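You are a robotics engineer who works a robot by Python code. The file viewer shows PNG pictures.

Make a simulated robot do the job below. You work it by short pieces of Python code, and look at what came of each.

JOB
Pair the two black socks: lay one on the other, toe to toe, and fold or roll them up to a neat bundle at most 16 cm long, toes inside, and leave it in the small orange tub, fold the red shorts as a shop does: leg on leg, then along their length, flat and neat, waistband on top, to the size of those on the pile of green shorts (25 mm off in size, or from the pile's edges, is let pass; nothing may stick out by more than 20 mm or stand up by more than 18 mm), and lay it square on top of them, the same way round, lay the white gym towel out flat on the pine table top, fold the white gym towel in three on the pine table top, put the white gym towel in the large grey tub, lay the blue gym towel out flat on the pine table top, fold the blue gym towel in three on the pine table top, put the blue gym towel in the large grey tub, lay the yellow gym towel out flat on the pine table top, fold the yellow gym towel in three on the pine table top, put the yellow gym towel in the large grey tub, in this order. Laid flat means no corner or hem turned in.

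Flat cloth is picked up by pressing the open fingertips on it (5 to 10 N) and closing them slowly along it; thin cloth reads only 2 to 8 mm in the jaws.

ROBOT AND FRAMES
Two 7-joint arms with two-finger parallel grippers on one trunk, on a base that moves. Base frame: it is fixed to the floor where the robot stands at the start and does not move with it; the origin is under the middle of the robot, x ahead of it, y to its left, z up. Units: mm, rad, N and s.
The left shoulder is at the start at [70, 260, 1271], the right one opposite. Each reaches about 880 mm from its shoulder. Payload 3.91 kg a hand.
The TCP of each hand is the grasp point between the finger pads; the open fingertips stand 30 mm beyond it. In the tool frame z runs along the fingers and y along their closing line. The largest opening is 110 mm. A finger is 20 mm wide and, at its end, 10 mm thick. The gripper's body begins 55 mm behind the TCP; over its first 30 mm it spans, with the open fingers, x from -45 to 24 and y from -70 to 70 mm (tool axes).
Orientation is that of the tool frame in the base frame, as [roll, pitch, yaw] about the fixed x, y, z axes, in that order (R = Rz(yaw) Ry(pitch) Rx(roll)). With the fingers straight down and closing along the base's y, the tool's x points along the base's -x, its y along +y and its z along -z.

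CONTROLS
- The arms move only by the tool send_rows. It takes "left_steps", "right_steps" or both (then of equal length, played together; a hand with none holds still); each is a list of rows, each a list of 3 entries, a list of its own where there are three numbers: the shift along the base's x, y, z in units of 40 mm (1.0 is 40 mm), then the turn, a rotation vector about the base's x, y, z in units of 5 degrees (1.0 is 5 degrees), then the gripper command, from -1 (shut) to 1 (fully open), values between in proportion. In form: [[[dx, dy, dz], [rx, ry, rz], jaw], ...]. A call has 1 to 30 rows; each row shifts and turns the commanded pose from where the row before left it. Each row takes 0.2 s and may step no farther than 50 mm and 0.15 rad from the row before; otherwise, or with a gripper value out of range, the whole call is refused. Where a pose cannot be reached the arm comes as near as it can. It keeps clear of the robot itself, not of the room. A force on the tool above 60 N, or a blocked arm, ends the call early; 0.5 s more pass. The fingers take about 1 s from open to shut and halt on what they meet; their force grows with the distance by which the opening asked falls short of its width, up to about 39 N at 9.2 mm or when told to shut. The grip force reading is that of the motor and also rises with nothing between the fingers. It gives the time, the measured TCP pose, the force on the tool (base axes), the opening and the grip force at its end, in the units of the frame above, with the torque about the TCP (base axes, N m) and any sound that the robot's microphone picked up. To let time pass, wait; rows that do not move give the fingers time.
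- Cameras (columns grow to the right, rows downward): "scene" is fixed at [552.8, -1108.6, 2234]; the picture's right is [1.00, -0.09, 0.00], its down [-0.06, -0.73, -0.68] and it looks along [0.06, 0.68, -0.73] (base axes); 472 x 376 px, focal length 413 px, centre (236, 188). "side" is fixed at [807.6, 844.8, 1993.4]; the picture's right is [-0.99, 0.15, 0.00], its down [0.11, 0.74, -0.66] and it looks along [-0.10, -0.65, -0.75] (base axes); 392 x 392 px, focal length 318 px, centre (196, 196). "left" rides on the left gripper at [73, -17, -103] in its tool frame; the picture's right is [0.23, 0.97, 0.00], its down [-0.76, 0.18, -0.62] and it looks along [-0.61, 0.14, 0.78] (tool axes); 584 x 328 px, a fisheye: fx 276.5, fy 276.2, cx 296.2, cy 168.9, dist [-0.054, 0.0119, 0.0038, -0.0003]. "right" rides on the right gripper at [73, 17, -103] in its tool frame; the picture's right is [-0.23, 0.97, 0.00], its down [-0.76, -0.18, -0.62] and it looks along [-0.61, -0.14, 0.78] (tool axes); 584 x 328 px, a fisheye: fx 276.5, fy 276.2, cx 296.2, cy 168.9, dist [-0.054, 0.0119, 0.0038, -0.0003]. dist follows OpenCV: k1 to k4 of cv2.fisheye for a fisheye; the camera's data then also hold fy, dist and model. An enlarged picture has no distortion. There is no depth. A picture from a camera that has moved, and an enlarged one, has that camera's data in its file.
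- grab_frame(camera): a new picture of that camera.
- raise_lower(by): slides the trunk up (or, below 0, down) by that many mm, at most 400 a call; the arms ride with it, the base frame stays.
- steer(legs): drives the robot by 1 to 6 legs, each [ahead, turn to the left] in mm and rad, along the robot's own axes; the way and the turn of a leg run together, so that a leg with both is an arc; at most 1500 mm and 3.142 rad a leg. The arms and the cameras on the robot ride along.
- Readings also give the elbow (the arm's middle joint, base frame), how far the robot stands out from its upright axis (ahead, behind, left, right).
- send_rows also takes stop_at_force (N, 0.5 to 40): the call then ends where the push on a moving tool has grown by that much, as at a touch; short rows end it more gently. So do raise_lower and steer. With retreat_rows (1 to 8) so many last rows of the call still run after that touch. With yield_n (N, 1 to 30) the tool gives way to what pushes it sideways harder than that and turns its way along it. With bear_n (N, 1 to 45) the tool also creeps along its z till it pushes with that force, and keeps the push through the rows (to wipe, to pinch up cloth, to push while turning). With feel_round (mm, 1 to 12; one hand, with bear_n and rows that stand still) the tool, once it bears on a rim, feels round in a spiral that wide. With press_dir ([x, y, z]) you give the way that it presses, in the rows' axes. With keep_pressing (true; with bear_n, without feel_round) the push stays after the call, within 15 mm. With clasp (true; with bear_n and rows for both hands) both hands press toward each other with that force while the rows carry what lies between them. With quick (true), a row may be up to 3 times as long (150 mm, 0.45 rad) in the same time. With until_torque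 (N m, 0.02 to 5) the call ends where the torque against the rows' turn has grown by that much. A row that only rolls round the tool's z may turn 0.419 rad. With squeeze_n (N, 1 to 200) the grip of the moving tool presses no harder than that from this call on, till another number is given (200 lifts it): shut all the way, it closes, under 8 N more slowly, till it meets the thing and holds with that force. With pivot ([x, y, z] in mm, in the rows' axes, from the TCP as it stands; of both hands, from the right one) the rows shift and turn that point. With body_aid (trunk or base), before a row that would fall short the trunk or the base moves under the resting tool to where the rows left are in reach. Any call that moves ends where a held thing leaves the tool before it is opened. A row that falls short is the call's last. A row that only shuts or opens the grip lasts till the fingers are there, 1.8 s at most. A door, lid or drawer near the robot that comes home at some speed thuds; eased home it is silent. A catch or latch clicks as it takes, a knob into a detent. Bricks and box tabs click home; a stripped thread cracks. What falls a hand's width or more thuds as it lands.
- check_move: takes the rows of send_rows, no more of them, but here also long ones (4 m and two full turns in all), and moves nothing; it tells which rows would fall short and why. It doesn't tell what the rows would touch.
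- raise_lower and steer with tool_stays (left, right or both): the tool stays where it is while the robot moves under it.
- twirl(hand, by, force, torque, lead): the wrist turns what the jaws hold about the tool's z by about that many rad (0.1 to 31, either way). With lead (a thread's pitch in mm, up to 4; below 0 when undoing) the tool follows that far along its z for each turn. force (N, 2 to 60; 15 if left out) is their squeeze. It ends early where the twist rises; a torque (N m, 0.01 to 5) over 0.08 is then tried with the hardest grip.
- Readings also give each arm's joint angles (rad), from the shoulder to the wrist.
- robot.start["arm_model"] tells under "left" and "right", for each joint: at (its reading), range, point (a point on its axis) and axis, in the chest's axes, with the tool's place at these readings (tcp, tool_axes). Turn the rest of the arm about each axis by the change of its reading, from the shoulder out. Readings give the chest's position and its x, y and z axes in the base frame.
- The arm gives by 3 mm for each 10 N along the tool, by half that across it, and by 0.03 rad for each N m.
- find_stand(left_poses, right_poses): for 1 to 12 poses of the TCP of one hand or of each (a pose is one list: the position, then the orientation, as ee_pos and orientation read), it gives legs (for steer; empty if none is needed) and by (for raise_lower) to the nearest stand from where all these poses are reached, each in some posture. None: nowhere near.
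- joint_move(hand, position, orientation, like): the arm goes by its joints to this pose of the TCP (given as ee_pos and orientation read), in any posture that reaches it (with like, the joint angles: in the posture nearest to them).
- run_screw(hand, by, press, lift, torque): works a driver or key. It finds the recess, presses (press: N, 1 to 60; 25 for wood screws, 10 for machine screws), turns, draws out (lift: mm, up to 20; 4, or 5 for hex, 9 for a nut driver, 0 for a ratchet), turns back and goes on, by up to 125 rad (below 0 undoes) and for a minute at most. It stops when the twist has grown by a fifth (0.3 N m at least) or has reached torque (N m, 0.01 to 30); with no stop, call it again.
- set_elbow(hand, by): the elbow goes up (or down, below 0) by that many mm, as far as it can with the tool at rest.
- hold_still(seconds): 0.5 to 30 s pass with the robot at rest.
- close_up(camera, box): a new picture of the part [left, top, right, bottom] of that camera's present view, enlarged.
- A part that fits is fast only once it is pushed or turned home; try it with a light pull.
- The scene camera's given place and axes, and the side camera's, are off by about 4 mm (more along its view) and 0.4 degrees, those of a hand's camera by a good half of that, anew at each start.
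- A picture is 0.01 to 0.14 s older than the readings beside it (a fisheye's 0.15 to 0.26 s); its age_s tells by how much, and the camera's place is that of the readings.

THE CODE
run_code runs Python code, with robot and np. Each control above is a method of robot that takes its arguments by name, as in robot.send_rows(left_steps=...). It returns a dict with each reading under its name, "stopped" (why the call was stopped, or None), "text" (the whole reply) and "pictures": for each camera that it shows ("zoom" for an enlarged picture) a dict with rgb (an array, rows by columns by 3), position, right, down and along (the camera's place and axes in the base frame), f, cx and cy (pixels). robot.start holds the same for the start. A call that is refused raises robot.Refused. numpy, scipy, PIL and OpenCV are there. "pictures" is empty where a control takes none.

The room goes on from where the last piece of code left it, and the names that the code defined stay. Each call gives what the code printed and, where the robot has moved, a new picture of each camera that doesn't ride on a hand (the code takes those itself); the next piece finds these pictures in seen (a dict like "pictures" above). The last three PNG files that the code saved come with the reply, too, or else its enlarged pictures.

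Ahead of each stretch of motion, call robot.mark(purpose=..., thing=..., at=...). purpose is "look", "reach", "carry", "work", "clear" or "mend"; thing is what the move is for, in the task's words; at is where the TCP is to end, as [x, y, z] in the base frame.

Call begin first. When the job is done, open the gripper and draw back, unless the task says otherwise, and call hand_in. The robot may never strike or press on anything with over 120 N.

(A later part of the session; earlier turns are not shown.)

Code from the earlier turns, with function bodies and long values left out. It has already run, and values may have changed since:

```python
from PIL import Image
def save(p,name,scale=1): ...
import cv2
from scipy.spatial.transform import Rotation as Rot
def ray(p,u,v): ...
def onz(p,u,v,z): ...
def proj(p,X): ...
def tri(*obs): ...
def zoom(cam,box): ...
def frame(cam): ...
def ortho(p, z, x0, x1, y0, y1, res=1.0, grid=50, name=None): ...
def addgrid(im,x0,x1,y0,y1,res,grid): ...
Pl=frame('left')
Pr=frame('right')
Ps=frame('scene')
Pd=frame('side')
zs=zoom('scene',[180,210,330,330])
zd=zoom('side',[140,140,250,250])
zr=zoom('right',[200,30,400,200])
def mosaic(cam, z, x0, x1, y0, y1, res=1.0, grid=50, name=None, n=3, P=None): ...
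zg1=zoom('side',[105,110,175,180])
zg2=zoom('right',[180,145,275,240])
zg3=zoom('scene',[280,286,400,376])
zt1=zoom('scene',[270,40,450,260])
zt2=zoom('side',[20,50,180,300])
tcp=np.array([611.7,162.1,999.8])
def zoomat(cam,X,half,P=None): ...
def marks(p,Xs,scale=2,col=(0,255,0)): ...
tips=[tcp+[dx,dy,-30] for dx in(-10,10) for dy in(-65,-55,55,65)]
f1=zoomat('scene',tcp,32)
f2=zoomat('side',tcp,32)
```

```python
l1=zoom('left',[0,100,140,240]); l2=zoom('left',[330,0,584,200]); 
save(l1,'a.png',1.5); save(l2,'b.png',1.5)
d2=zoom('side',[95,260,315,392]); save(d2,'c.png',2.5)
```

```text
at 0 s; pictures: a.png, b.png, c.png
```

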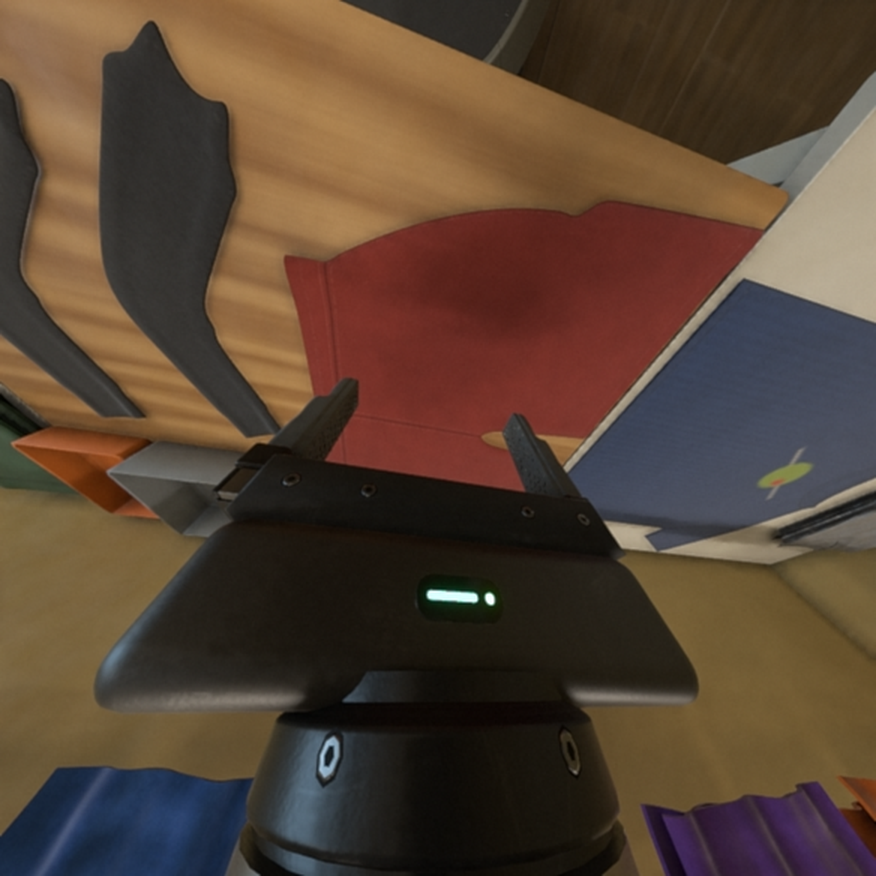

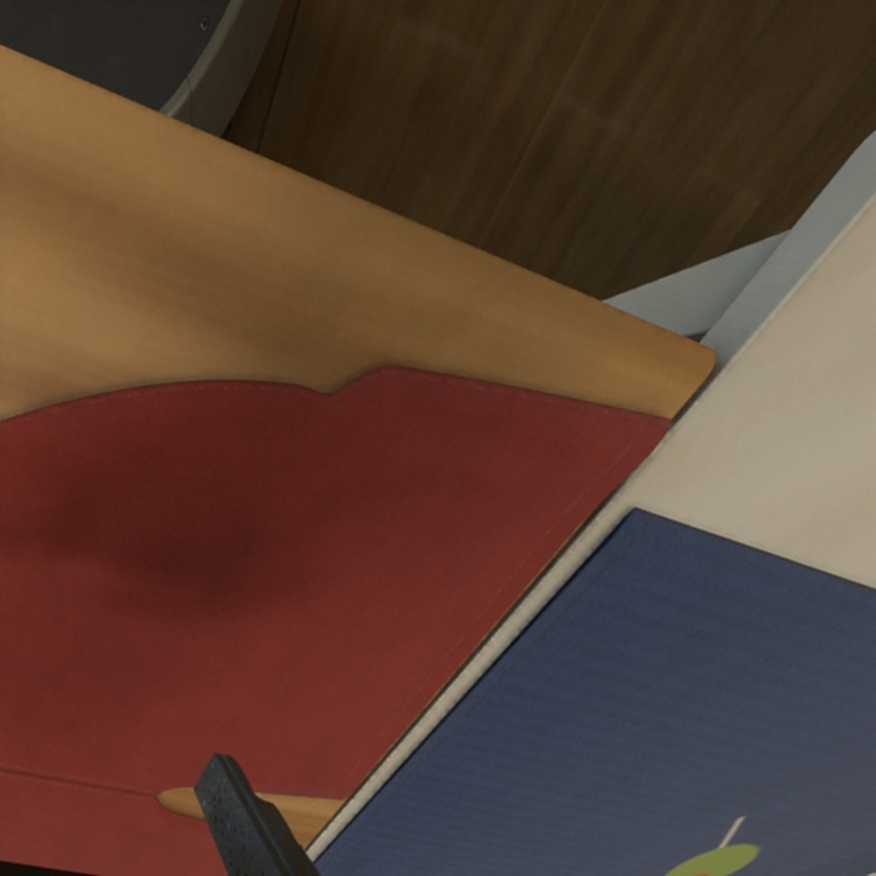

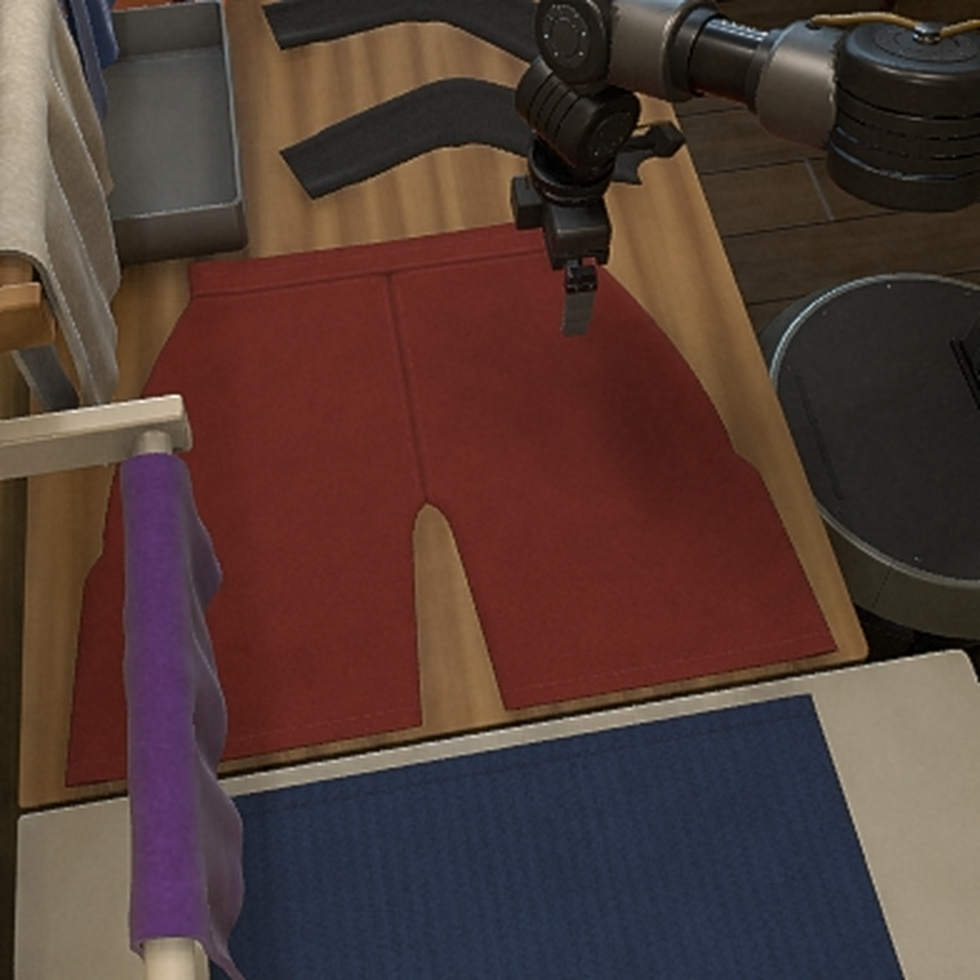

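```python
from scipy.optimize import least_squares
def O(cam,p,u,v,s): return (cam,p,u/s,v/s)
F={
'A1':[O('scene',zs,632,174,2),O('side',zd,181,547,2),O('right',zr,780,793,2)],
'A2':[O('scene',zs,694,264,2),O('side',zd,125,471,2),O('right',zr,695,841,2),O('left',l1,247,436,1.5),O('left',Pl,188,337,2)],
'B1':[O('scene',zs,717,460,2),O('side',zd,129,307,2),O('right',zr,502,867,2),O('left',l1,146,417,1.5)],
'B2':[O('scene',zs,768,575,2),O('side',zd,98,238,2),O('right',zr,417,900,2),O('left',l1,103,416,1.5)],
'seam':[O('scene',zs,512,62,2),O('side',zd,303,667,2),O('right',zr,914,686,2)],
'toeA':[O('scene',zs,119,181,2),O('side',zd,705,523,2),O('right',zr,749,311,2),O('left',l1,226,102,1.5)],
'toeA2':[O('scene',zs,81,229,2),O('right',zr,681,282,2),O('left',l1,153,20,1.5)],
'crotch':[O('scene',f1,1025,660,2.5),O('side',d2,427,502,2.5),O('left',l2,156,797,1.5)],
'tshirt':[O('scene',f1,139,285,2.5),O('side',d2,809,695,2.5),O('left',l2,636,508,1.5),O('right',Pr,945,76,2)],
'wb':[O('scene',zs,234,85,2),O('right',zr,882,421,2),O('left',l1,326,263,1.5)],
}
known=[(O('scene',f1,644,730,2.5),tcp+[0,-64,-30]),(O('side',f2,553,780,2.5),tcp+[0,64,-30])]
cams=['scene','side','left','right']
base={'scene':Ps,'side':Pd,'left':Pl,'right':Pr}
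def axes(p): return np.stack([p['right'],p['down'],p['along']],1)
def corr(p,c):
    # c: position shift and turn in the camera's own axes
    A=axes(p); q=dict(p); q['position']=np.array(p['position'])+A@c[:3]
    B=A@Rot.from_rotvec(c[3:]).as_matrix(); q['right'],q['down'],q['along']=B.T; return q
names=list(F)
X0=np.array([tri(*[(o[1],o[2],o[3]) for o in F[n]])[0] for n in names])
def res(w):
    C={c:w[6*i:6*i+6]*[1,1,1,1e-3,1e-3,1e-3] for i,c in enumerate(cams)}; X=w[24:].reshape(-1,3); r=[]
    for i,c in enumerate(cams):
        s=1 if i<2 else 0.6
        r+=list(w[6*i:6*i+6]/(s*np.array([3,3,5,5,5,5])))
    def e(o,X):
        oo,d=ray(corr(o[1],C[o[0]]),o[2],o[3]); return list(np.cross(X-oo,d)/1.2)
    for n,x in zip(names,X):
        for o in F[n]: r+=e(o,x)
    for o,x in known: r+=e(o,x)
    zz=[x[2] for n,x in zip(names,X) if n not in('tshirt',)]
    r+=list((np.array(zz)-np.mean(zz))/2.5)
    return np.array(r)
s=least_squares(res,np.r_[np.zeros(24),X0.ravel()])
print(s.cost, s.x[:24].reshape(4,6).round(1)); 
for n,x in zip(names,s.x[24:].reshape(-1,3)): print(n,x.round(1))
CAL={c:s.x[6*i:6*i+6]*[1,1,1,1e-3,1e-3,1e-3] for i,c in enumerate(cams)}
print(np.abs(s.fun[24:]).max())
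for n in ['zs','l1','l2','zr']: print(n,{k:np.round(v,3) for k,v in globals()[n].items() if k in('along','f','cx','cy')})
```

```text
16.28033685086786 [[-1.6 -1.5  3.2  4.  -5.4  2.8]
 [-0.9 -1.1  0.5 -0.1 -3.6 -3.4]
 [ 0.9 -0.9  0.1 -0.2  1.9 -5. ]
 [-0.7  1.7 -0.6 -2.3 -2.7  5.6]]
A1 [819.2 -75.3 806.3]
A2 [ 850.1 -147.4  802.7]
B1 [ 837.6 -297.1  806.8]
B2 [ 855.6 -373.7  803.7]
seam [750.9  29.8 805.2]
toeA [472.  -47.1 803.3]
toeA2 [446.5 -84.4 803.5]
crotch [746.8 276.8 803.7]
tshirt [458.8 489.1 800.2]
wb [555.4  24.1 807.4]
1.283884888609895
zs {'along': array([ 0.058,  0.68 , -0.731]), 'f': np.float64(1294.5), 'cx': np.float64(176.5), 'cy': np.float64(-68.9)}
l1 {'along': array([ 0.607,  0.139, -0.783]), 'f': np.float64(136.2), 'cx': np.float64(291.8), 'cy': np.float64(291.8)}
l2 {'along': array([ 0.607,  0.139, -0.783]), 'f': np.float64(248.3), 'cx': np.float64(51.4), 'cy': np.float64(532.3)}
zr {'along': array([ 0.606, -0.142, -0.783]), 'f': np.float64(683.2), 'cx': np.float64(279.4), 'cy': np.float64(454.8)}
at 0 s; pictures: none, as the robot has not moved
```

```python
def zoom(cam,box): return corr(robot.close_up(camera=cam,box=[float(b) for b in box])['pictures']['zoom'],CAL[cam])
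def frame(cam): return corr(robot.grab_frame(camera=cam)['pictures'][cam],CAL[cam])
def T(*o): 
    X,e=tri(*[(corr(p,CAL[c]),u/s,v/s) for c,p,u,v,s in o]); return X.round(0),np.round(e,1)
print('white rail end -y top',T(('scene',zt1,557,222,2.5),('side',zt2,424,480,2.7)))
print('white rail end +y top',T(('scene',zt1,492,84,2.5),('side',zt2,412,755,2.7)))
print('blue +y',T(('scene',zt1,572,260,2.5),('side',zt2,426,424,2.7)))
print('blue -y',T(('scene',zt1,654,435,2.5),('side',zt2,433,240,2.7)))
print('yellow +y',T(('scene',zt1,674,486,2.5),('side',zt2,434,203,2.7)))
print('yellow -y',T(('scene',zt1,783,726,2.5),('side',zt2,440,69,2.7)))
print('bracket wall -y',T(('scene',zt1,1008,733,2.5),('side',zt2,294,64,2.7)))
print('bracket +y tip',T(('scene',zt1,468,62,2.5),('side',zt2,440,800,2.7)))
print('white bracket tip',T(('scene',zt1,392,124,2.5),('side',zt2,573,893,2.7)))
print('yellow corner -y',T(('scene',zt1,685,918,2.5),('side',zg1,200,345,2.5)))
print('blue corner -y',T(('scene',zt1,587,637,2.5),('side',zt2,512,505,2.7)))
print('white corner -y',T(('scene',zt1,501,416,2.5),('side',zt2,508,700,2.7)))
print('grey tub near +y top',T(('scene',zs,735,42,2),('side',zd,62,548,2),('right',zr,873,914,2)))
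print('grey tub near -y top',T(('scene',zs,829,411,2),('side',zd,32,229,2),('right',zr,502,987,2)))
print('orange near -y top',T(('scene',zg3,331,310,2),('side',zg1,540,634,2.5),('right',zg2,724,422,1.7)))
print('orange far -y top',T(('scene',zg3,776,260,2),('right',zg2,874,724,1.7)))
print('green near +y top',T(('scene',zg3,174,402,2),('side',zg1,730,600,2.5),('right',zg2,610,274,1.7)))
print('green far +y top',T(('scene',zg3,745,331,2),('right',zg2,836,678,1.7)))
print('stool near +y top',T(('scene',zg3,118,408,2),('side',zg1,792,674,2.5),('right',zg2,628,190,1.7)))
mosaic('scene',803,400,1150,-550,500,res=0.85,name='a.png')
mosaic('side',803,400,1150,-550,500,res=0.85,name='b.png');
```

```text
white rail end -y top (array([ 981.,  148., 1375.]), array([0.3, 0.3]))
white rail end +y top (array([ 975.,  376., 1375.]), array([1.3, 1.3]))
blue +y (array([ 981.,   91., 1375.]), array([0.7, 0.7]))
blue -y (array([ 987., -135., 1377.]), array([0.1, 0.1]))
yellow +y (array([ 988., -190., 1376.]), array([1.1, 1.1]))
yellow -y (array([ 992., -419., 1378.]), array([0.8, 0.8]))
bracket wall -y (array([1128., -441., 1382.]), array([0.3, 0.3]))
bracket +y tip (array([ 958.,  412., 1379.]), array([0.5, 0.5]))
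white bracket tip (array([ 896.,  434., 1303.]), array([1.8, 1.8]))
yellow corner -y (array([ 995., -367., 1083.]), array([9.9, 9.9]))
blue corner -y (array([ 979.,  -99., 1117.]), array([9.7, 9.7]))
white corner -y (array([ 965.,  163., 1150.]), array([0.4, 0.4]))
grey tub near +y top (array([891., -26., 881.]), array([1.2, 0.8, 1.2]))
grey tub near -y top (array([ 897., -311.,  880.]), array([0.9, 0.9, 0.1]))
orange near -y top (array([ 901., -473.,  850.]), array([1. , 1.1, 0.6]))
orange far -y top (array([1105., -469.,  852.]), array([2.8, 2.8]))
green near +y top (array([ 826., -501.,  832.]), array([0.4, 1. , 1.2]))
green far +y top (array([1092., -489.,  827.]), array([0.4, 0.4]))
stool near +y top (array([ 806., -489.,  802.]), array([0.9, 0.3, 0.6]))
at 0 s; pictures: a.png, b.png
```

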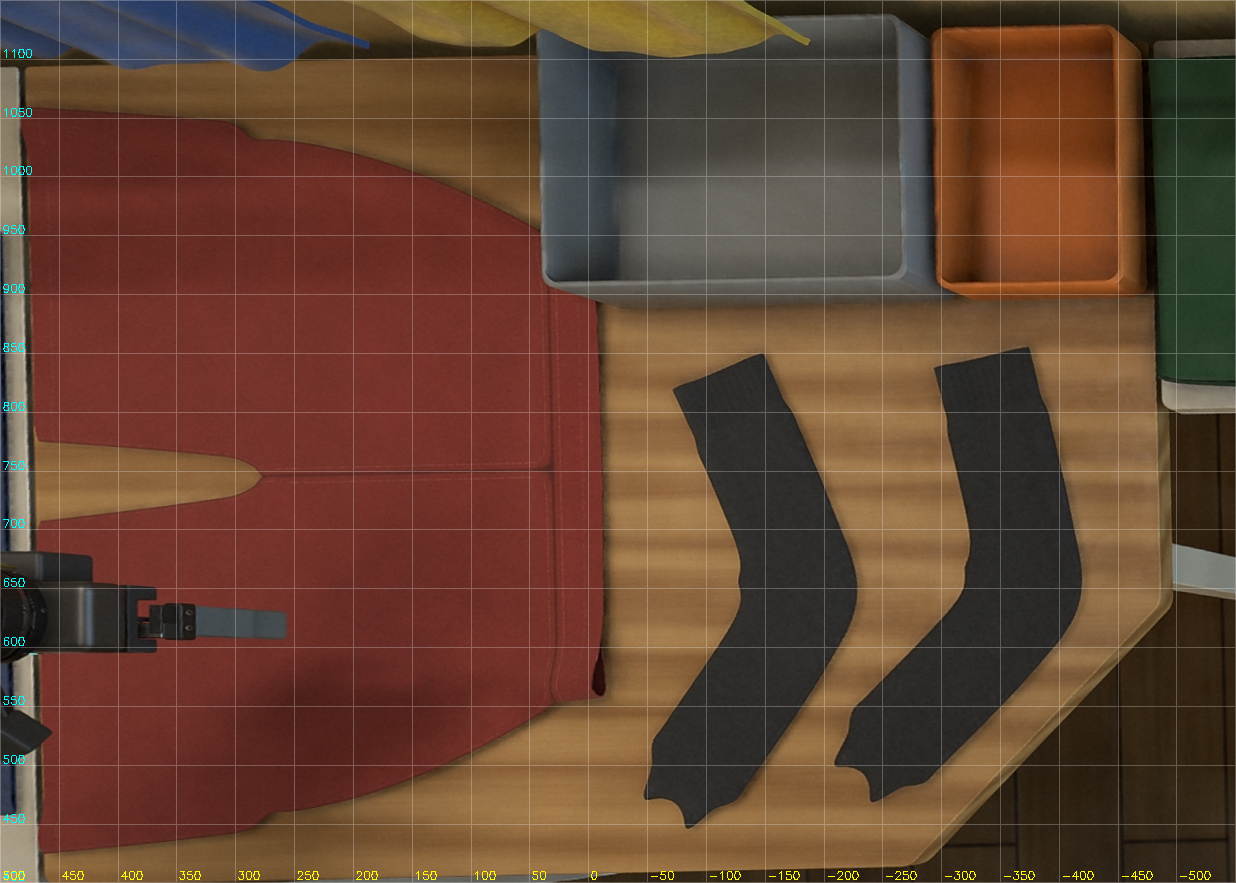

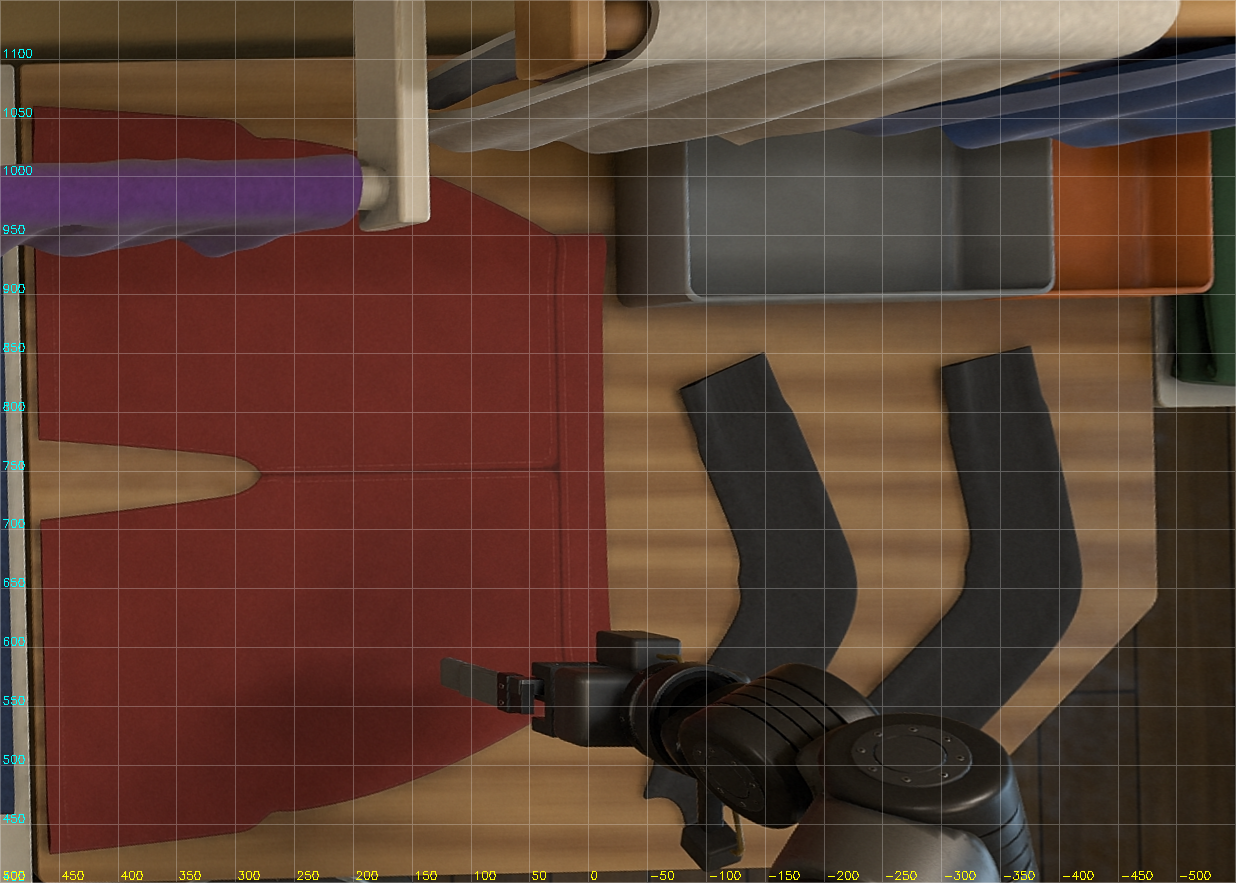

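```python
b1=zoom('scene',[0,90,290,376]); save(b1,'a.png',2.5)
b2=zoom('side',[190,20,392,330]); save(b2,'b.png',2.7)
b3=zoom('right',[0,0,584,328]); save(b3,'c.png',2)
```

```text
at 0 s; pictures: a.png, b.png, c.png
```

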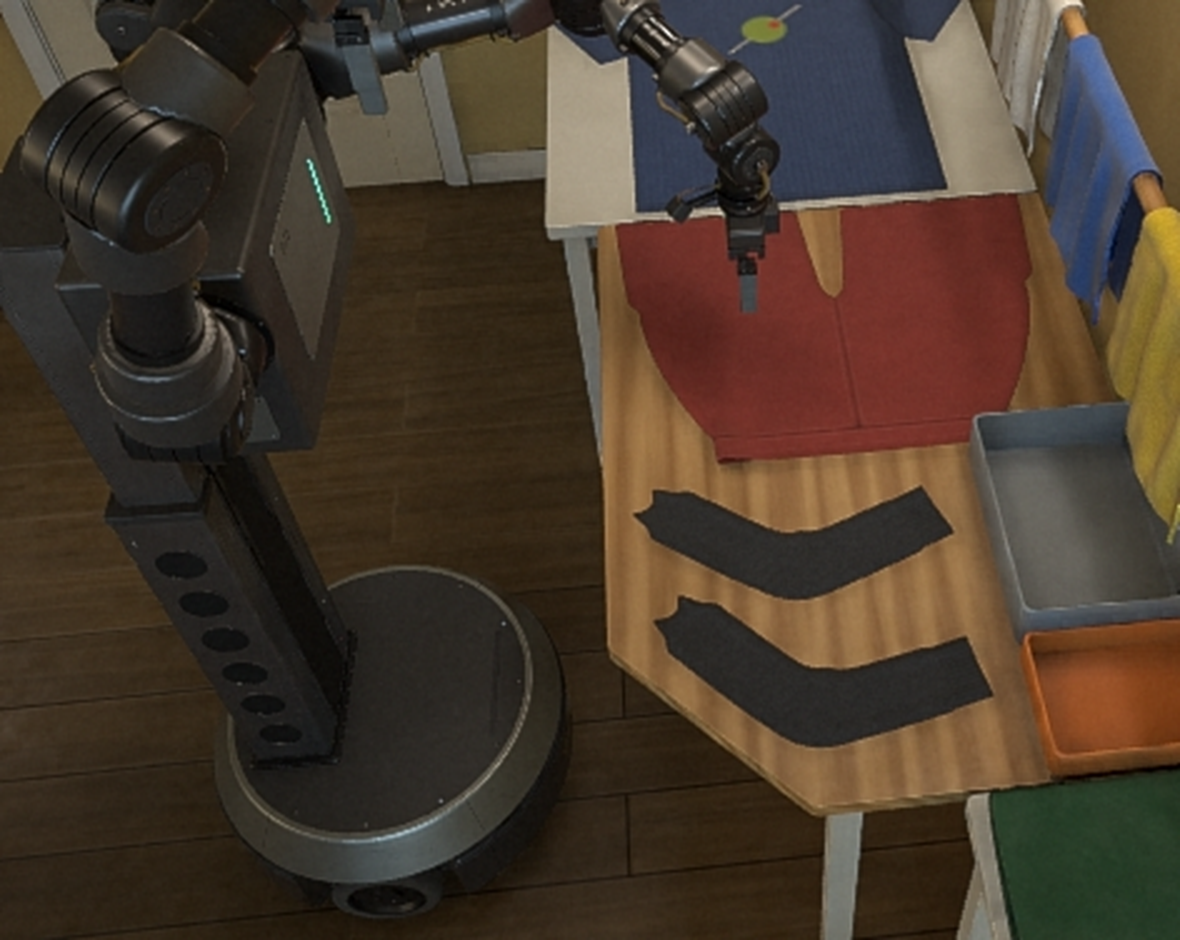

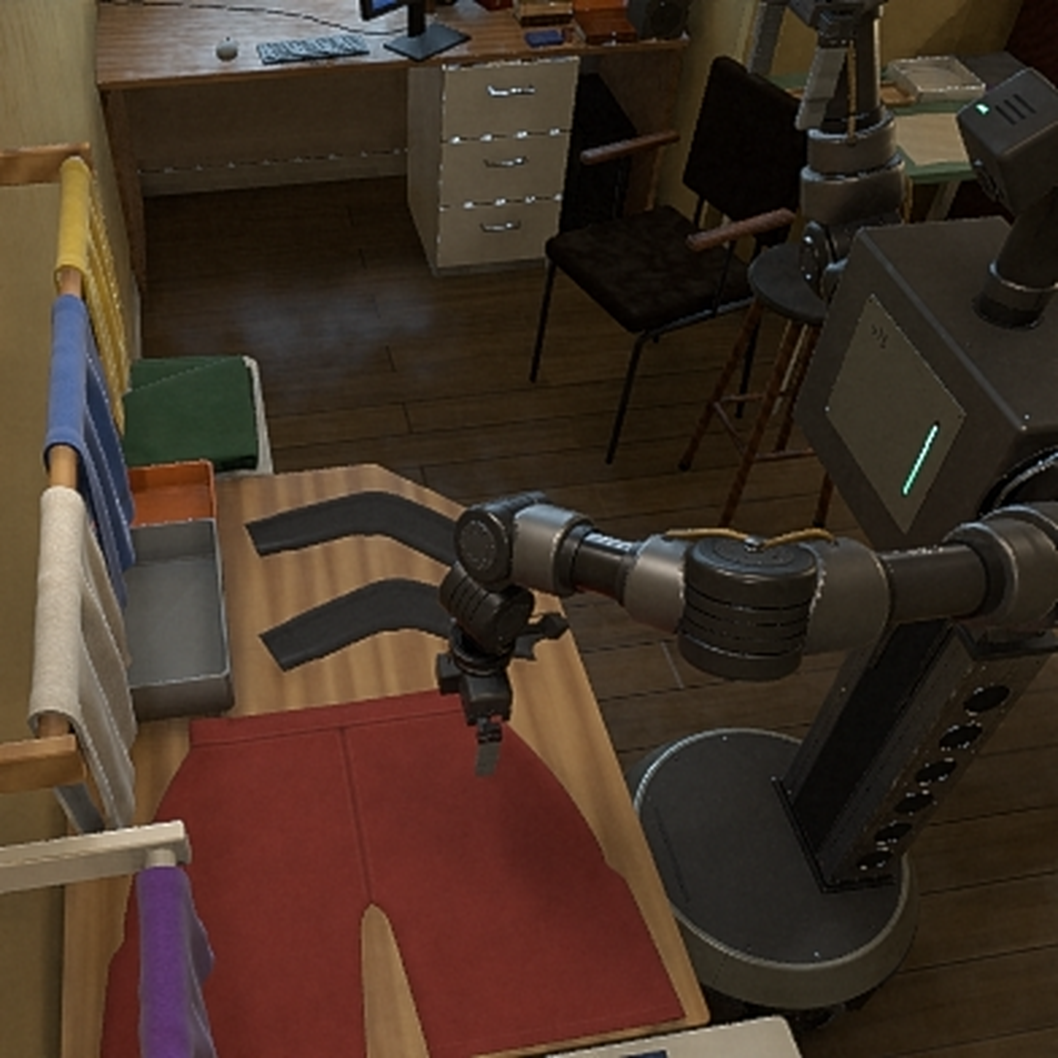

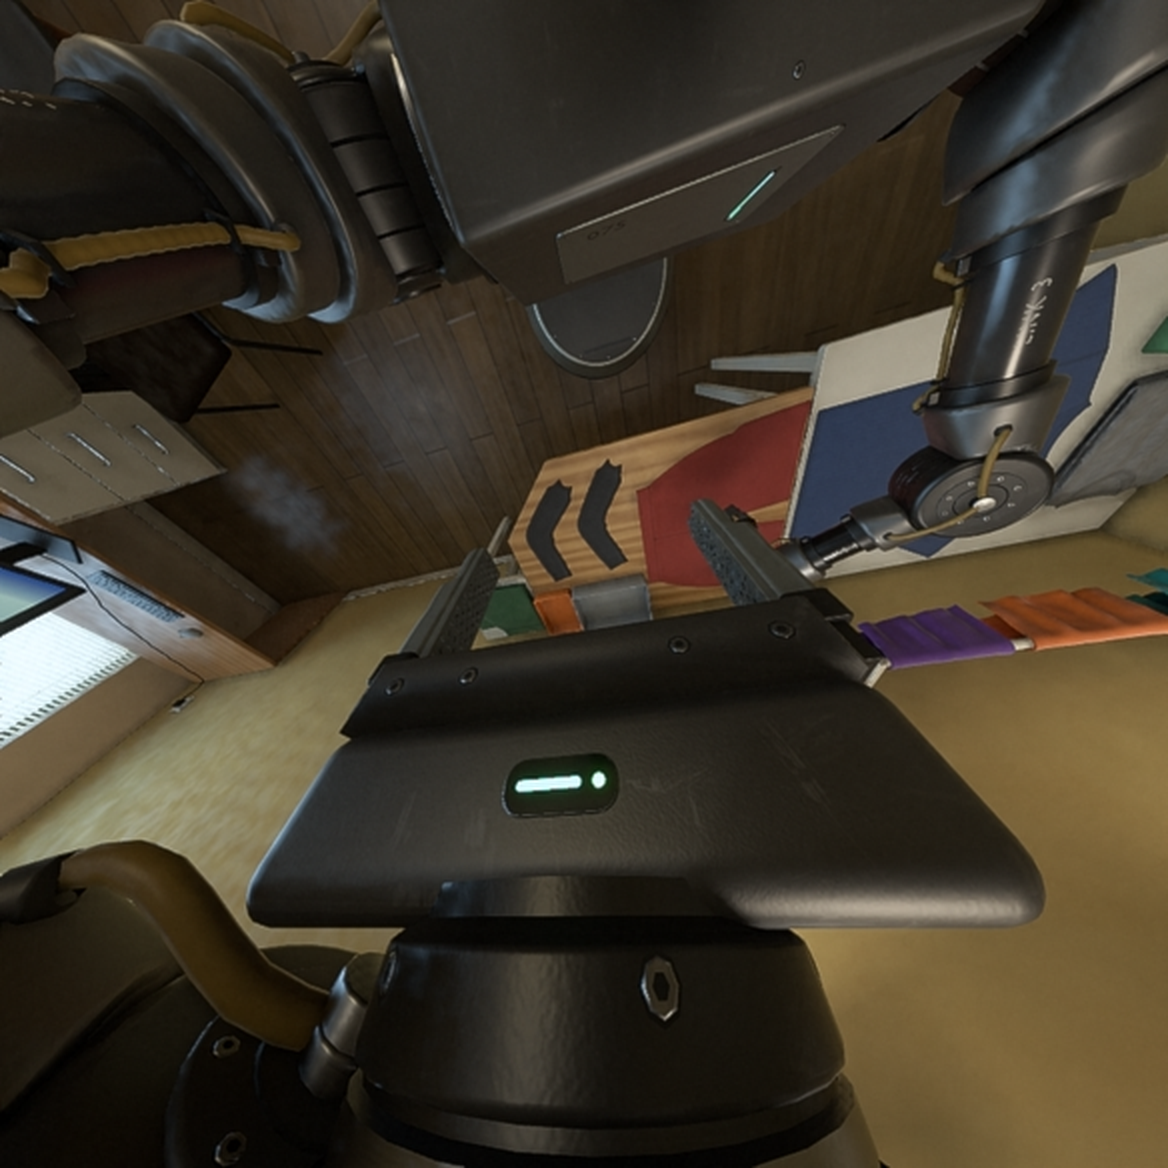

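```python
AM=robot.start['arm_model']
def fk(h,q,chest=(0,0,1271.2),head=0.):
    m=AM[h]; R=np.eye(3); t=np.zeros(3); pts=[]; axs=[]
    for i in range(7):
        p=np.array(m['point'][i]); a=np.array(m['axis'][i]); a=a/np.linalg.norm(a)
        pts.append(R@p+t); axs.append(R@a)
        Ri=Rot.from_rotvec(a*(q[i]-m['at'][i])).as_matrix()
        t=R@(p-Ri@p)+t; R=R@Ri
    Rc=Rot.from_euler('z',head).as_matrix(); c=np.array(chest,float)
    return Rc@(R@np.array(m['tcp'])+t)+c, Rc@R@np.array(m['tool_axes']).T, np.array(pts)@Rc.T+c, np.array(axs)@Rc.T
print(fk('left',robot.start['left_joint angles'])[:2]); print(fk('right',robot.start['right_joint angles'])[:2])
def ik(h,p,R,q0,chest=(0,0,1271.2),head=0.,w=0.02):
    lim=np.array(AM[h]['range']); q0=np.clip(q0,lim[:,0]+1e-3,lim[:,1]-1e-3)
    def f(q):
        a,B,_,_=fk(h,q,chest,head)
        return np.r_[(a-p)/10,Rot.from_matrix(B@R.T).as_rotvec()*20,w*(q-q0)]
    s=least_squares(f,q0,bounds=(lim[:,0],lim[:,1]),max_nfev=60)
    return s.x,np.linalg.norm(s.fun[:3])*10,np.linalg.norm(s.fun[3:6])/20
R0=np.diag([-1.,1,-1])
def RT(yaw=0,tilt=0,az=0):
    # fingers down, closing along base y turned by yaw (deg); then fingers leaned by tilt (deg) to point toward azimuth az
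    a=np.radians(az); ax=np.array([np.sin(a),-np.cos(a),0])
    return Rot.from_rotvec(ax*np.radians(tilt)).as_matrix()@Rot.from_euler('z',yaw,degrees=True).as_matrix()@R0
print(RT(0,30,0)[:,2])
def eul(R): return Rot.from_matrix(R).as_euler('xyz').tolist()
for L,Rr in [([[480,-80,830]+eul(RT(0))],[[820,-120,830]+eul(RT(0))]),([[480,-240,830]+eul(RT(0))],[[830,-340,830]+eul(RT(0))]),([[820,-120,830]+eul(RT(0))],[[480,-80,830]+eul(RT(0))])]:
    r=robot.find_stand(left_poses=L,right_poses=Rr); print(r['text'])
r=robot.find_stand(right_poses=[[1000,-395,850]+eul(RT(0,35))]); print(r['text'])
r=robot.find_stand(right_poses=[[1000,-395,850]+eul(RT(0,0))]); print(r['text'])
print([m for m in dir(robot) if not m.startswith('_')])
```

```text
(array([ 611.44486395,  162.19852285, 1000.28507935]), array([[-1.00000036e+00,  6.78854104e-04,  1.83617635e-04],
       [ 6.78768859e-04,  1.00000039e+00, -4.64845877e-04],
       [-1.83383223e-04, -4.64721409e-04, -1.00000000e+00]]))
(array([ 291.97634706, -120.37531348, 1563.82074407]), array([[-1.00000029e+00, -1.69572872e-03, -1.21105644e-03],
       [-1.69480744e-03,  1.00000021e+00, -3.30836696e-04],
       [ 1.21233733e-03, -3.31123096e-04, -1.00000014e+00]]))
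[ 0.5        0.        -0.8660254]
legs: [[225.0, 0.0]]
by: -200.0
legs: [[0.0, -0.588], [270.4, 0.0], [0.0, 0.588]]
by: -200.0
legs: [[0.0, -0.321], [237.2, 0.0], [0.0, 0.059]]
by: -100.0
legs: [[0.0, -0.244], [309.2, 0.0], [0.0, 0.244]]
by: -100.0
legs: [[0.0, -0.321], [474.3, 0.0], [0.0, 0.321]]
by: 0.0
['Refused', 'start']
at 0 s; pictures: scene, side
```

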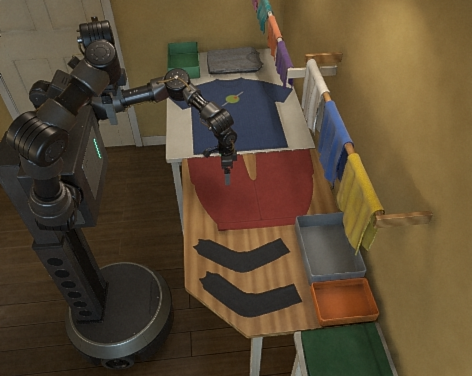

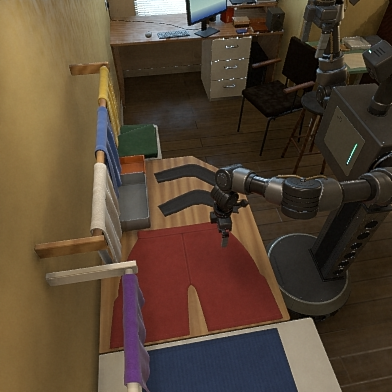

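```python
from scipy import ndimage as ndi
from scipy.spatial import cKDTree
x0,x1,y0,y1=420,900,-460,-20
im=mosaic('scene',803,x0,x1,y0,y1,res=0.5,grid=0,n=2)
m=(im.astype(int).max(2)<75)&(np.abs(im[...,0].astype(int)-im[...,2])<14)
m=ndi.binary_opening(m,iterations=3); lab,n=ndi.label(m)
C=[]
for i in range(1,n+1):
    if (lab==i).sum()>50000:
        c=max(cv2.findContours(ndi.binary_fill_holes(lab==i).astype(np.uint8),cv2.RETR_EXTERNAL,cv2.CHAIN_APPROX_NONE)[0],key=len)[:,0]
        C.append(np.c_[x1-c[:,1]*.5,y1-c[:,0]*.5]); print(C[-1].mean(0),(lab==i).sum()/4)
C.sort(key=lambda c:-c[:,1].mean()); SA,SB=C
def rigid(w,P,c): 
    a=w[2]; R=np.array([[np.cos(a),-np.sin(a)],[np.sin(a),np.cos(a)]]); return (P-c)@R.T+c+w[:2]
tr=cKDTree(SA); cB=SB.mean(0)
s=least_squares(lambda w:tr.query(rigid(w,SB[::5],cB))[0],np.r_[SA.mean(0)-cB,0.18],x_scale=[1,1,.01]); wBA=s.x
print(wBA,np.degrees(wBA[2]),np.sqrt(np.mean(s.fun**2)))
Image.fromarray(addgrid(im,x0,x1,y0,y1,.5,20)).save('a.png')
```

```text
[ 665.55910908 -328.12421473] 35214.0
[ 649.66403162 -136.08582722] 35266.75
[-1.04404799e+01  1.92091171e+02  1.75826195e-01] 10.074098914428884 0.32804221719590126
at 0 s; pictures: a.png
```

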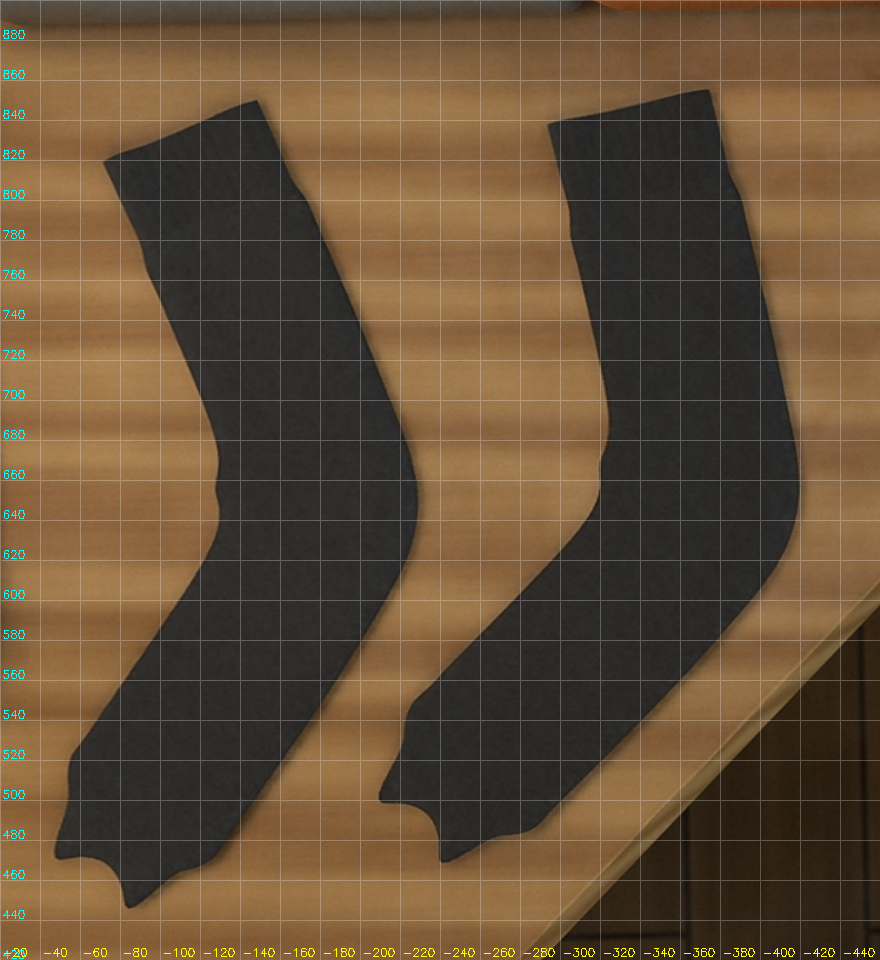

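```python
from scipy.interpolate import PchipInterpolator
S={'r':robot.start}; JAW={'left':110.,'right':110.}
def upd(r):
    if 'left_ee_pos' in r: S['r']=r
    return r
def pose(h):
    r=S['r']; return np.array(r[h+'_ee_pos'],float),Rot.from_euler('xyz',r[h+'_orientation']).as_matrix()
def brief(r=None):
    r=r or S['r']
    print('t',r.get('clock'),'stopped:',r.get('stopped'),'| base',r.get('robot x, y, heading'),'chest z',r.get('chest position',[0,0,0])[2])
    for h in('left','right'):
        print(' ',h,r[h+'_ee_pos'],np.round(np.degrees(r[h+'_orientation']),1),'F',r[h+'_contact_force'],'w',r[h+'_grip_width'],'gf',r[h+'_finger_force'],'elb',r[h+'_elbow'],'q',np.round(r[h+'_joint angles'],2))
    ex=[l for l in r['text'].split('\n') if not any(l.startswith(k) for k in('left_','right_','clock','trunk travel','robot x','stands out','chest ','at '))]
    if ex: print('  >>',' | '.join(ex))
def plan(W,v=40,wr=0.12,start=None,n=None,smooth=True):
    # W: {hand:[(pos,R,jaw mm),...]} with the same number of way points for both hands
    K=len(next(iter(W.values()))); D={}
    for h,ws in W.items():
        p,R=(start or {}).get(h,pose(h))[:2]; j=JAW[h]; P=[p];Rs=[R];J=[j]
        for w in ws:
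            w=list(w)+[None]*(3-len(w))
            P.append(P[-1] if w[0] is None else np.array(w[0],float)); Rs.append(Rs[-1] if w[1] is None else w[1]); J.append(J[-1] if w[2] is None else w[2])
        D[h]=(np.array(P),Rot.from_matrix(np.array(Rs)),np.array(J,float))
    if n is None:
        n=[max(1,int(np.ceil(max(max(np.linalg.norm(P[k+1]-P[k])/(v[k] if np.ndim(v) else v),(Rs[k+1]*Rs[k].inv()).magnitude()/wr) for P,Rs,J in D.values())-1e-6))) for k in range(K)]
    n=list(n)
    while True:
        tk=np.r_[0,np.cumsum(n)]; t=np.arange(tk[-1]+1); out={}; bad=None
        for h,(P,Rs,J) in D.items():
            pp=PchipInterpolator(tk,P)(t) if smooth else np.stack([np.interp(t,tk,P[:,i]) for i in range(3)],1)
            from scipy.spatial.transform import Slerp
            rr=Slerp(tk,Rs)(t); jj=np.interp(t,tk,J)
            st=np.linalg.norm(np.diff(pp,axis=0),axis=1)
            if st.max()>49: bad=np.searchsorted(tk,st.argmax(),side='right')-1
            out[h]=(pp,rr,jj)
        if bad is None: return out
        n[bad]+=1
def torows(pp,rr,jj):
    return [[((pp[i+1]-pp[i])/40).tolist(),(np.degrees((rr[i+1]*rr[i].inv()).as_rotvec())/5).tolist(),float(np.clip(jj[i+1]/55-1,-1,1))] for i in range(len(pp)-1)]
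def chk(W,show=True,**k):
    o=plan(W,**k); rows={h:torows(*o[h]) for h in o}; N=len(next(iter(rows.values())))
    if N>30:
        idx=np.unique(np.round(np.linspace(0,N,31)).astype(int)); rows={h:torows(o[h][0][idx],o[h][1][idx],o[h][2][idx]) for h in o}
    r=robot.check_move(**{h+'_steps':rows[h] for h in rows})
    if show: print(N,'rows:',r['text'])
    return r
def go(W,v=40,wr=0.12,n=None,smooth=True,quiet=False,**kw):
    o=plan(W,v=v,wr=wr,n=n,smooth=smooth); rows={h:torows(*o[h]) for h in o}; N=len(next(iter(rows.values())))
    parts=int(np.ceil(N/30)); cut=np.round(np.linspace(0,N,parts+1)).astype(int)
    for a,b in zip(cut[:-1],cut[1:]):
        r=upd(robot.send_rows(**{h+'_steps':rows[h][a:b] for h in rows},**kw))
        for h in o: JAW[h]=o[h][2][b]
        if r['stopped']: break
    if not quiet:
        brief(r); print('  off:',{h:(np.array(r[h+'_ee_pos'])-o[h][0][-1]).round(1).tolist() for h in o},N,'rows')
    return r
off=np.array([190,0,-100])
gL=np.array([519,-258,833.]); gR=np.array([812,-341,833.])
def BA(p): return np.r_[rigid(wBA,np.array(p[:2]),cB),p[2]]
print(BA(gL),BA(gR))
up=np.array([0,0,1.])
W={'left':[(np.array([600,0,1020]),RT(-50)),(gL-off+60*up,RT(-134)),(gL-off,None),(BA(gL)-off+150*up,RT(-124)),(BA(gL)-off,None)],
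   'right':[(np.array([520,-380,1300]),RT(40)),(gR-off+60*up,RT(102)),(gR-off,None),(BA(gR)-off+150*up,RT(112)),(BA(gR)-off,None)]}
r=chk(W); print({k:v for k,v in r.items() if k not in('text','pictures')})
```

```text
[498.55287272 -92.62634139 833.        ] [ 801.55400021 -123.09463214  833.        ]
40 rows: left hand would fall short: row 14, 15, 16, 17, 18, 19, 20, 21, 22, 23, 24 (row 14: joint 2, 5 at its end (1 is at the shoulder); short by 31.0 mm and 0.087 rad; another posture of the arm reaches the last pose; with body_aid the robot looks for a place from which the rows are in reach)
right hand would fall short: row 3, 4, 5, 6, 7, 8, 9, 10, 11, 12, 13, 14, 15, 16, 17, 18, 19, 20, 21, 22, 23, 24, 25, 26, 27, 28, 29, 30 (row 3: joint 3, 6 at its end (1 is at the shoulder); short by 44.0 mm and 0.052 rad; another posture of the arm reaches the last pose; with body_aid the robot looks for a place from which the rows are in reach)
{'stopped': None, 'left hand would fall short': 'row 14, 15, 16, 17, 18, 19, 20, 21, 22, 23, 24 (row 14: joint 2, 5 at its end (1 is at the shoulder); short by 31.0 mm and 0.087 rad; another posture of the arm reaches the last pose; with body_aid the robot looks for a place from which the rows are in reach)', 'right hand would fall short': 'row 3, 4, 5, 6, 7, 8, 9, 10, 11, 12, 13, 14, 15, 16, 17, 18, 19, 20, 21, 22, 23, 24, 25, 26, 27, 28, 29, 30 (row 3: joint 3, 6 at its end (1 is at the shoulder); short by 44.0 mm and 0.052 rad; another posture of the arm reaches the last pose; with body_aid the robot looks for a place from which the rows are in reach)'}
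at 0 s; pictures: scene, side
```

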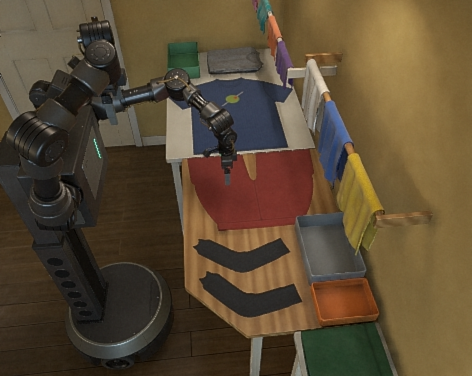

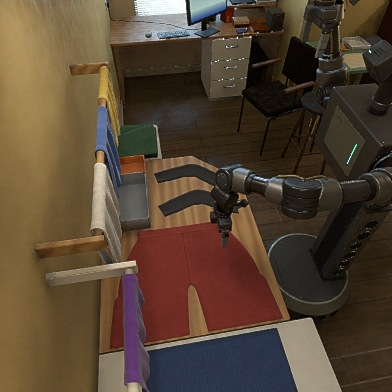

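```python
def skew(a): return np.array([[0,-a[2],a[1]],[a[2],0,-a[0]],[-a[1],a[0],0]])
MD={}
for h in AM:
    m=AM[h]; A=np.array(m['axis']); A/=np.linalg.norm(A,axis=1)[:,None]
    MD[h]=dict(P=np.array(m['point']),A=A,K=[skew(a) for a in A],K2=[skew(a)@skew(a) for a in A],at=np.array(m['at']),tcp=np.array(m['tcp']),T=np.array(m['tool_axes']).T,lim=np.array(m['range']))
I3=np.eye(3)
def fkc(h,q):
    m=MD[h]; R=I3; t=np.zeros(3); pts=np.empty((7,3)); axs=np.empty((7,3)); d=q-m['at']; s=np.sin(d); c=1-np.cos(d)
    for i in range(7):
        p=m['P'][i]; pts[i]=R@p+t; axs[i]=R@m['A'][i]
        R=R@(I3+s[i]*m['K'][i]+c[i]*m['K2'][i]); t=pts[i]-R@p
    return R@m['tcp']+t,R@m['T'],pts,axs
def rv(M):
    w=np.array([M[2,1]-M[1,2],M[0,2]-M[2,0],M[1,0]-M[0,1]])/2; s=np.linalg.norm(w); c=(np.trace(M)-1)/2
    return w if s<1e-9 else w/s*np.arctan2(s,c)
def ikc(h,p,R,q,it=60,center=0.15):
    lim=MD[h]['lim']; q=np.array(q,float)
    for k in range(it):
        a,B,pts,axs=fkc(h,q); e=np.r_[(p-a)/300,rv(R@B.T)]
        J=np.vstack([np.cross(axs,a-pts).T/300,axs.T])
        lo=q-lim[:,0]; hi=lim[:,1]-q; g=np.exp(-lo/0.25)-np.exp(-hi/0.25)
        w=np.ones(7)
        for _ in range(2):
            Jw=J*w; Ji=Jw.T@np.linalg.inv(Jw@Jw.T+1e-3*np.eye(6)); dq=w*(Ji@e)
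            if k<it-6: dq+=w*((np.eye(7)-Ji@Jw)@g)*center*3
            hit=((lo<1e-3)&(dq<0))|((hi<1e-3)&(dq>0))
            if not hit.any(): break
            w[hit]=0
        mx=np.abs(dq).max()
        if mx>0.3: dq*=0.3/mx
        q=np.clip(q+dq,lim[:,0],lim[:,1])
    a,B,pts,axs=fkc(h,q)
    return q,np.linalg.norm(p-a)+300*np.linalg.norm(rv(R@B.T)),np.minimum(q-lim[:,0],lim[:,1]-q),pts
def rel(st,p,R):
    Rc=Rot.from_euler('z',st[2]).as_matrix(); return Rc.T@(np.array(p,float)-[st[0],st[1],st[3]]),Rc.T@R
QN=np.array([1.5,0.4,-1.7,1.3,-0.9,0.6,0.8])
print(MD['left']['lim'].T)
qL=np.array(robot.start['left_joint angles'])
a,B,pts,_=fkc('left',qL)
for qq in [qL,qL*[1,1,1,1,-1,-1,-1],qL*[1,1,1,1,1,1,-1],qL*[1,1,1,1,1,-1,-1],qL*[1,1,1,1,-1,1,-1],qL*[1,1,1,1,-1,1,1],qL*[1,1,1,1,1,-1,1],qL*[1,1,1,1,-1,-1,1]]:
    a2,B2,p2,_=fkc('right',qq); print(a2.round(),B2.round(2).tolist())
```

```text
[[-1.15192 -0.40143 -2.56563  0.03491 -1.46608 -2.00713 -3.00197]
 [ 2.96706  2.56563  2.56563  2.51327  1.46608  2.00713  3.00197]]
[ 611. -162. -271.] [[-1.0, -0.0, 0.0], [-0.0, 1.0, 0.0], [-0.0, 0.0, -1.0]]
[665.  -7. 203.] [[-0.93, -0.09, 0.34], [0.26, -0.83, 0.49], [0.24, 0.55, 0.8]]
[ 611. -162. -271.] [[-0.53, 0.85, 0.0], [0.85, 0.53, 0.0], [0.0, 0.0, -1.0]]
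[ 702. -213. -240.] [[-0.4, 0.78, 0.48], [0.78, 0.57, -0.27], [-0.48, 0.27, -0.84]]
[574.  43. 172.] [[-0.99, -0.06, -0.14], [-0.06, -0.65, 0.76], [-0.14, 0.76, 0.64]]
[574.  43. 172.] [[-0.47, -0.87, -0.14], [0.52, -0.4, 0.76], [-0.72, 0.28, 0.64]]
[ 702. -213. -240.] [[-0.88, 0.07, 0.48], [-0.07, 0.96, -0.27], [-0.48, -0.27, -0.84]]
[666.  -7. 203.] [[-0.41, -0.84, 0.34], [0.84, -0.21, 0.49], [-0.34, 0.49, 0.8]]
at 0 s; pictures: none, as the robot has not moved
```

```python
def track(h,st,poses,q0=None,step=60):
    q=QN if q0 is None else q0; out=[]; prev=None
    for p,R in poses:
        p,R=rel(st,p,R)
        if prev is None:
            q,e,mg,pts=ikc(h,p,R,q,it=80); em=e; mm=mg
        else:
            dr=Rot.from_matrix(R@prev[1].T).as_rotvec(); n=int(max(1,np.ceil(np.linalg.norm(p-prev[0])/step),np.ceil(np.linalg.norm(dr)/0.25))); em=0; mm=np.full(7,9.)
            for i in range(1,n+1):
                q,e,mg,pts=ikc(h,prev[0]+(p-prev[0])*i/n,Rot.from_rotvec(dr*i/n).as_matrix()@prev[1],q,it=14); em=max(em,e); mm=np.minimum(mm,mg)
        prev=(p,R); Rc=Rot.from_euler('z',st[2]).as_matrix()
        out.append(dict(q=q,e=em,m=mm,pts=pts@Rc.T+[st[0],st[1],st[3]]))
    return out
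def summ(o): return 'e%.0f m%.2f(j%d)'%(max(x['e'] for x in o),min(x['m'].min() for x in o),np.min([x['m'] for x in o],0).argmin()+1)
PL=[(gL,RT(-134)),(gL+150*up,RT(-134)),(BA(gL),RT(-124)),([490,-85,833],RT(-124)),([700,-170,850],RT(-90,30,180))]
PR=[(gR,RT(102)),(gR+150*up,RT(102)),(BA(gR),RT(112)),([830,-112,833],RT(112)),([590,-170,860],RT(90,30,0))]
import time; t=time.time()
for x in(170,220):
  for y in(-120,-200):
    for hd in(0,0.25,-0.25):
      for z in(1120,1220):
        st=(x,y,hd,z); print(st,summ(track('left',st,PL)),summ(track('right',st,PR)))
print(time.time()-t)
```

```text
(170, -120, 0, 1120) e11 m0.00(j2) e4 m0.00(j2)
(170, -120, 0, 1220) e31 m0.00(j2) e21 m0.00(j2)
(170, -120, 0.25, 1120) e141 m0.00(j2) e0 m0.00(j4)
(170, -120, 0.25, 1220) e152 m0.00(j2) e0 m0.13(j3)
(170, -120, -0.25, 1120) e0 m0.02(j4) e126 m0.00(j2)
(170, -120, -0.25, 1220) e0 m0.19(j2) e140 m0.00(j2)
(170, -200, 0, 1120) e0 m0.07(j4) e59 m0.00(j2)
(170, -200, 0, 1220) e2 m0.00(j3) e74 m0.00(j2)
(170, -200, 0.25, 1120) e76 m0.00(j2) e0 m0.16(j2)
(170, -200, 0.25, 1220) e94 m0.00(j2) e0 m0.14(j2)
(170, -200, -0.25, 1120) e95 m0.00(j3) e206 m0.00(j2)
(170, -200, -0.25, 1220) e0 m0.04(j4) e215 m0.00(j2)
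(220, -120, 0, 1120) e14 m0.00(j2) e0 m0.04(j2)
(220, -120, 0, 1220) e147 m0.00(j2) e0 m0.02(j2)
(220, -120, 0.25, 1120) e107 m0.00(j2) e41 m0.00(j2)
(220, -120, 0.25, 1220) e155 m0.00(j2) e24 m0.00(j2)
(220, -120, -0.25, 1120) e22 m0.00(j2) e130 m0.00(j2)
(220, -120, -0.25, 1220) e0 m0.10(j4) e170 m0.00(j2)
(220, -200, 0, 1120) e22 m0.00(j2) e44 m0.00(j2)
(220, -200, 0, 1220) e0 m0.08(j2) e103 m0.00(j2)
(220, -200, 0.25, 1120) e47 m0.00(j2) e0 m0.00(j2)
(220, -200, 0.25, 1220) e114 m0.00(j2) e0 m0.00(j2)
(220, -200, -0.25, 1120) e154 m0.00(j2) e213 m0.00(j2)
(220, -200, -0.25, 1220) e18 m0.00(j3) e229 m0.00(j2)
2.064760446548462
at 0 s; pictures: none, as the robot has not moved
```

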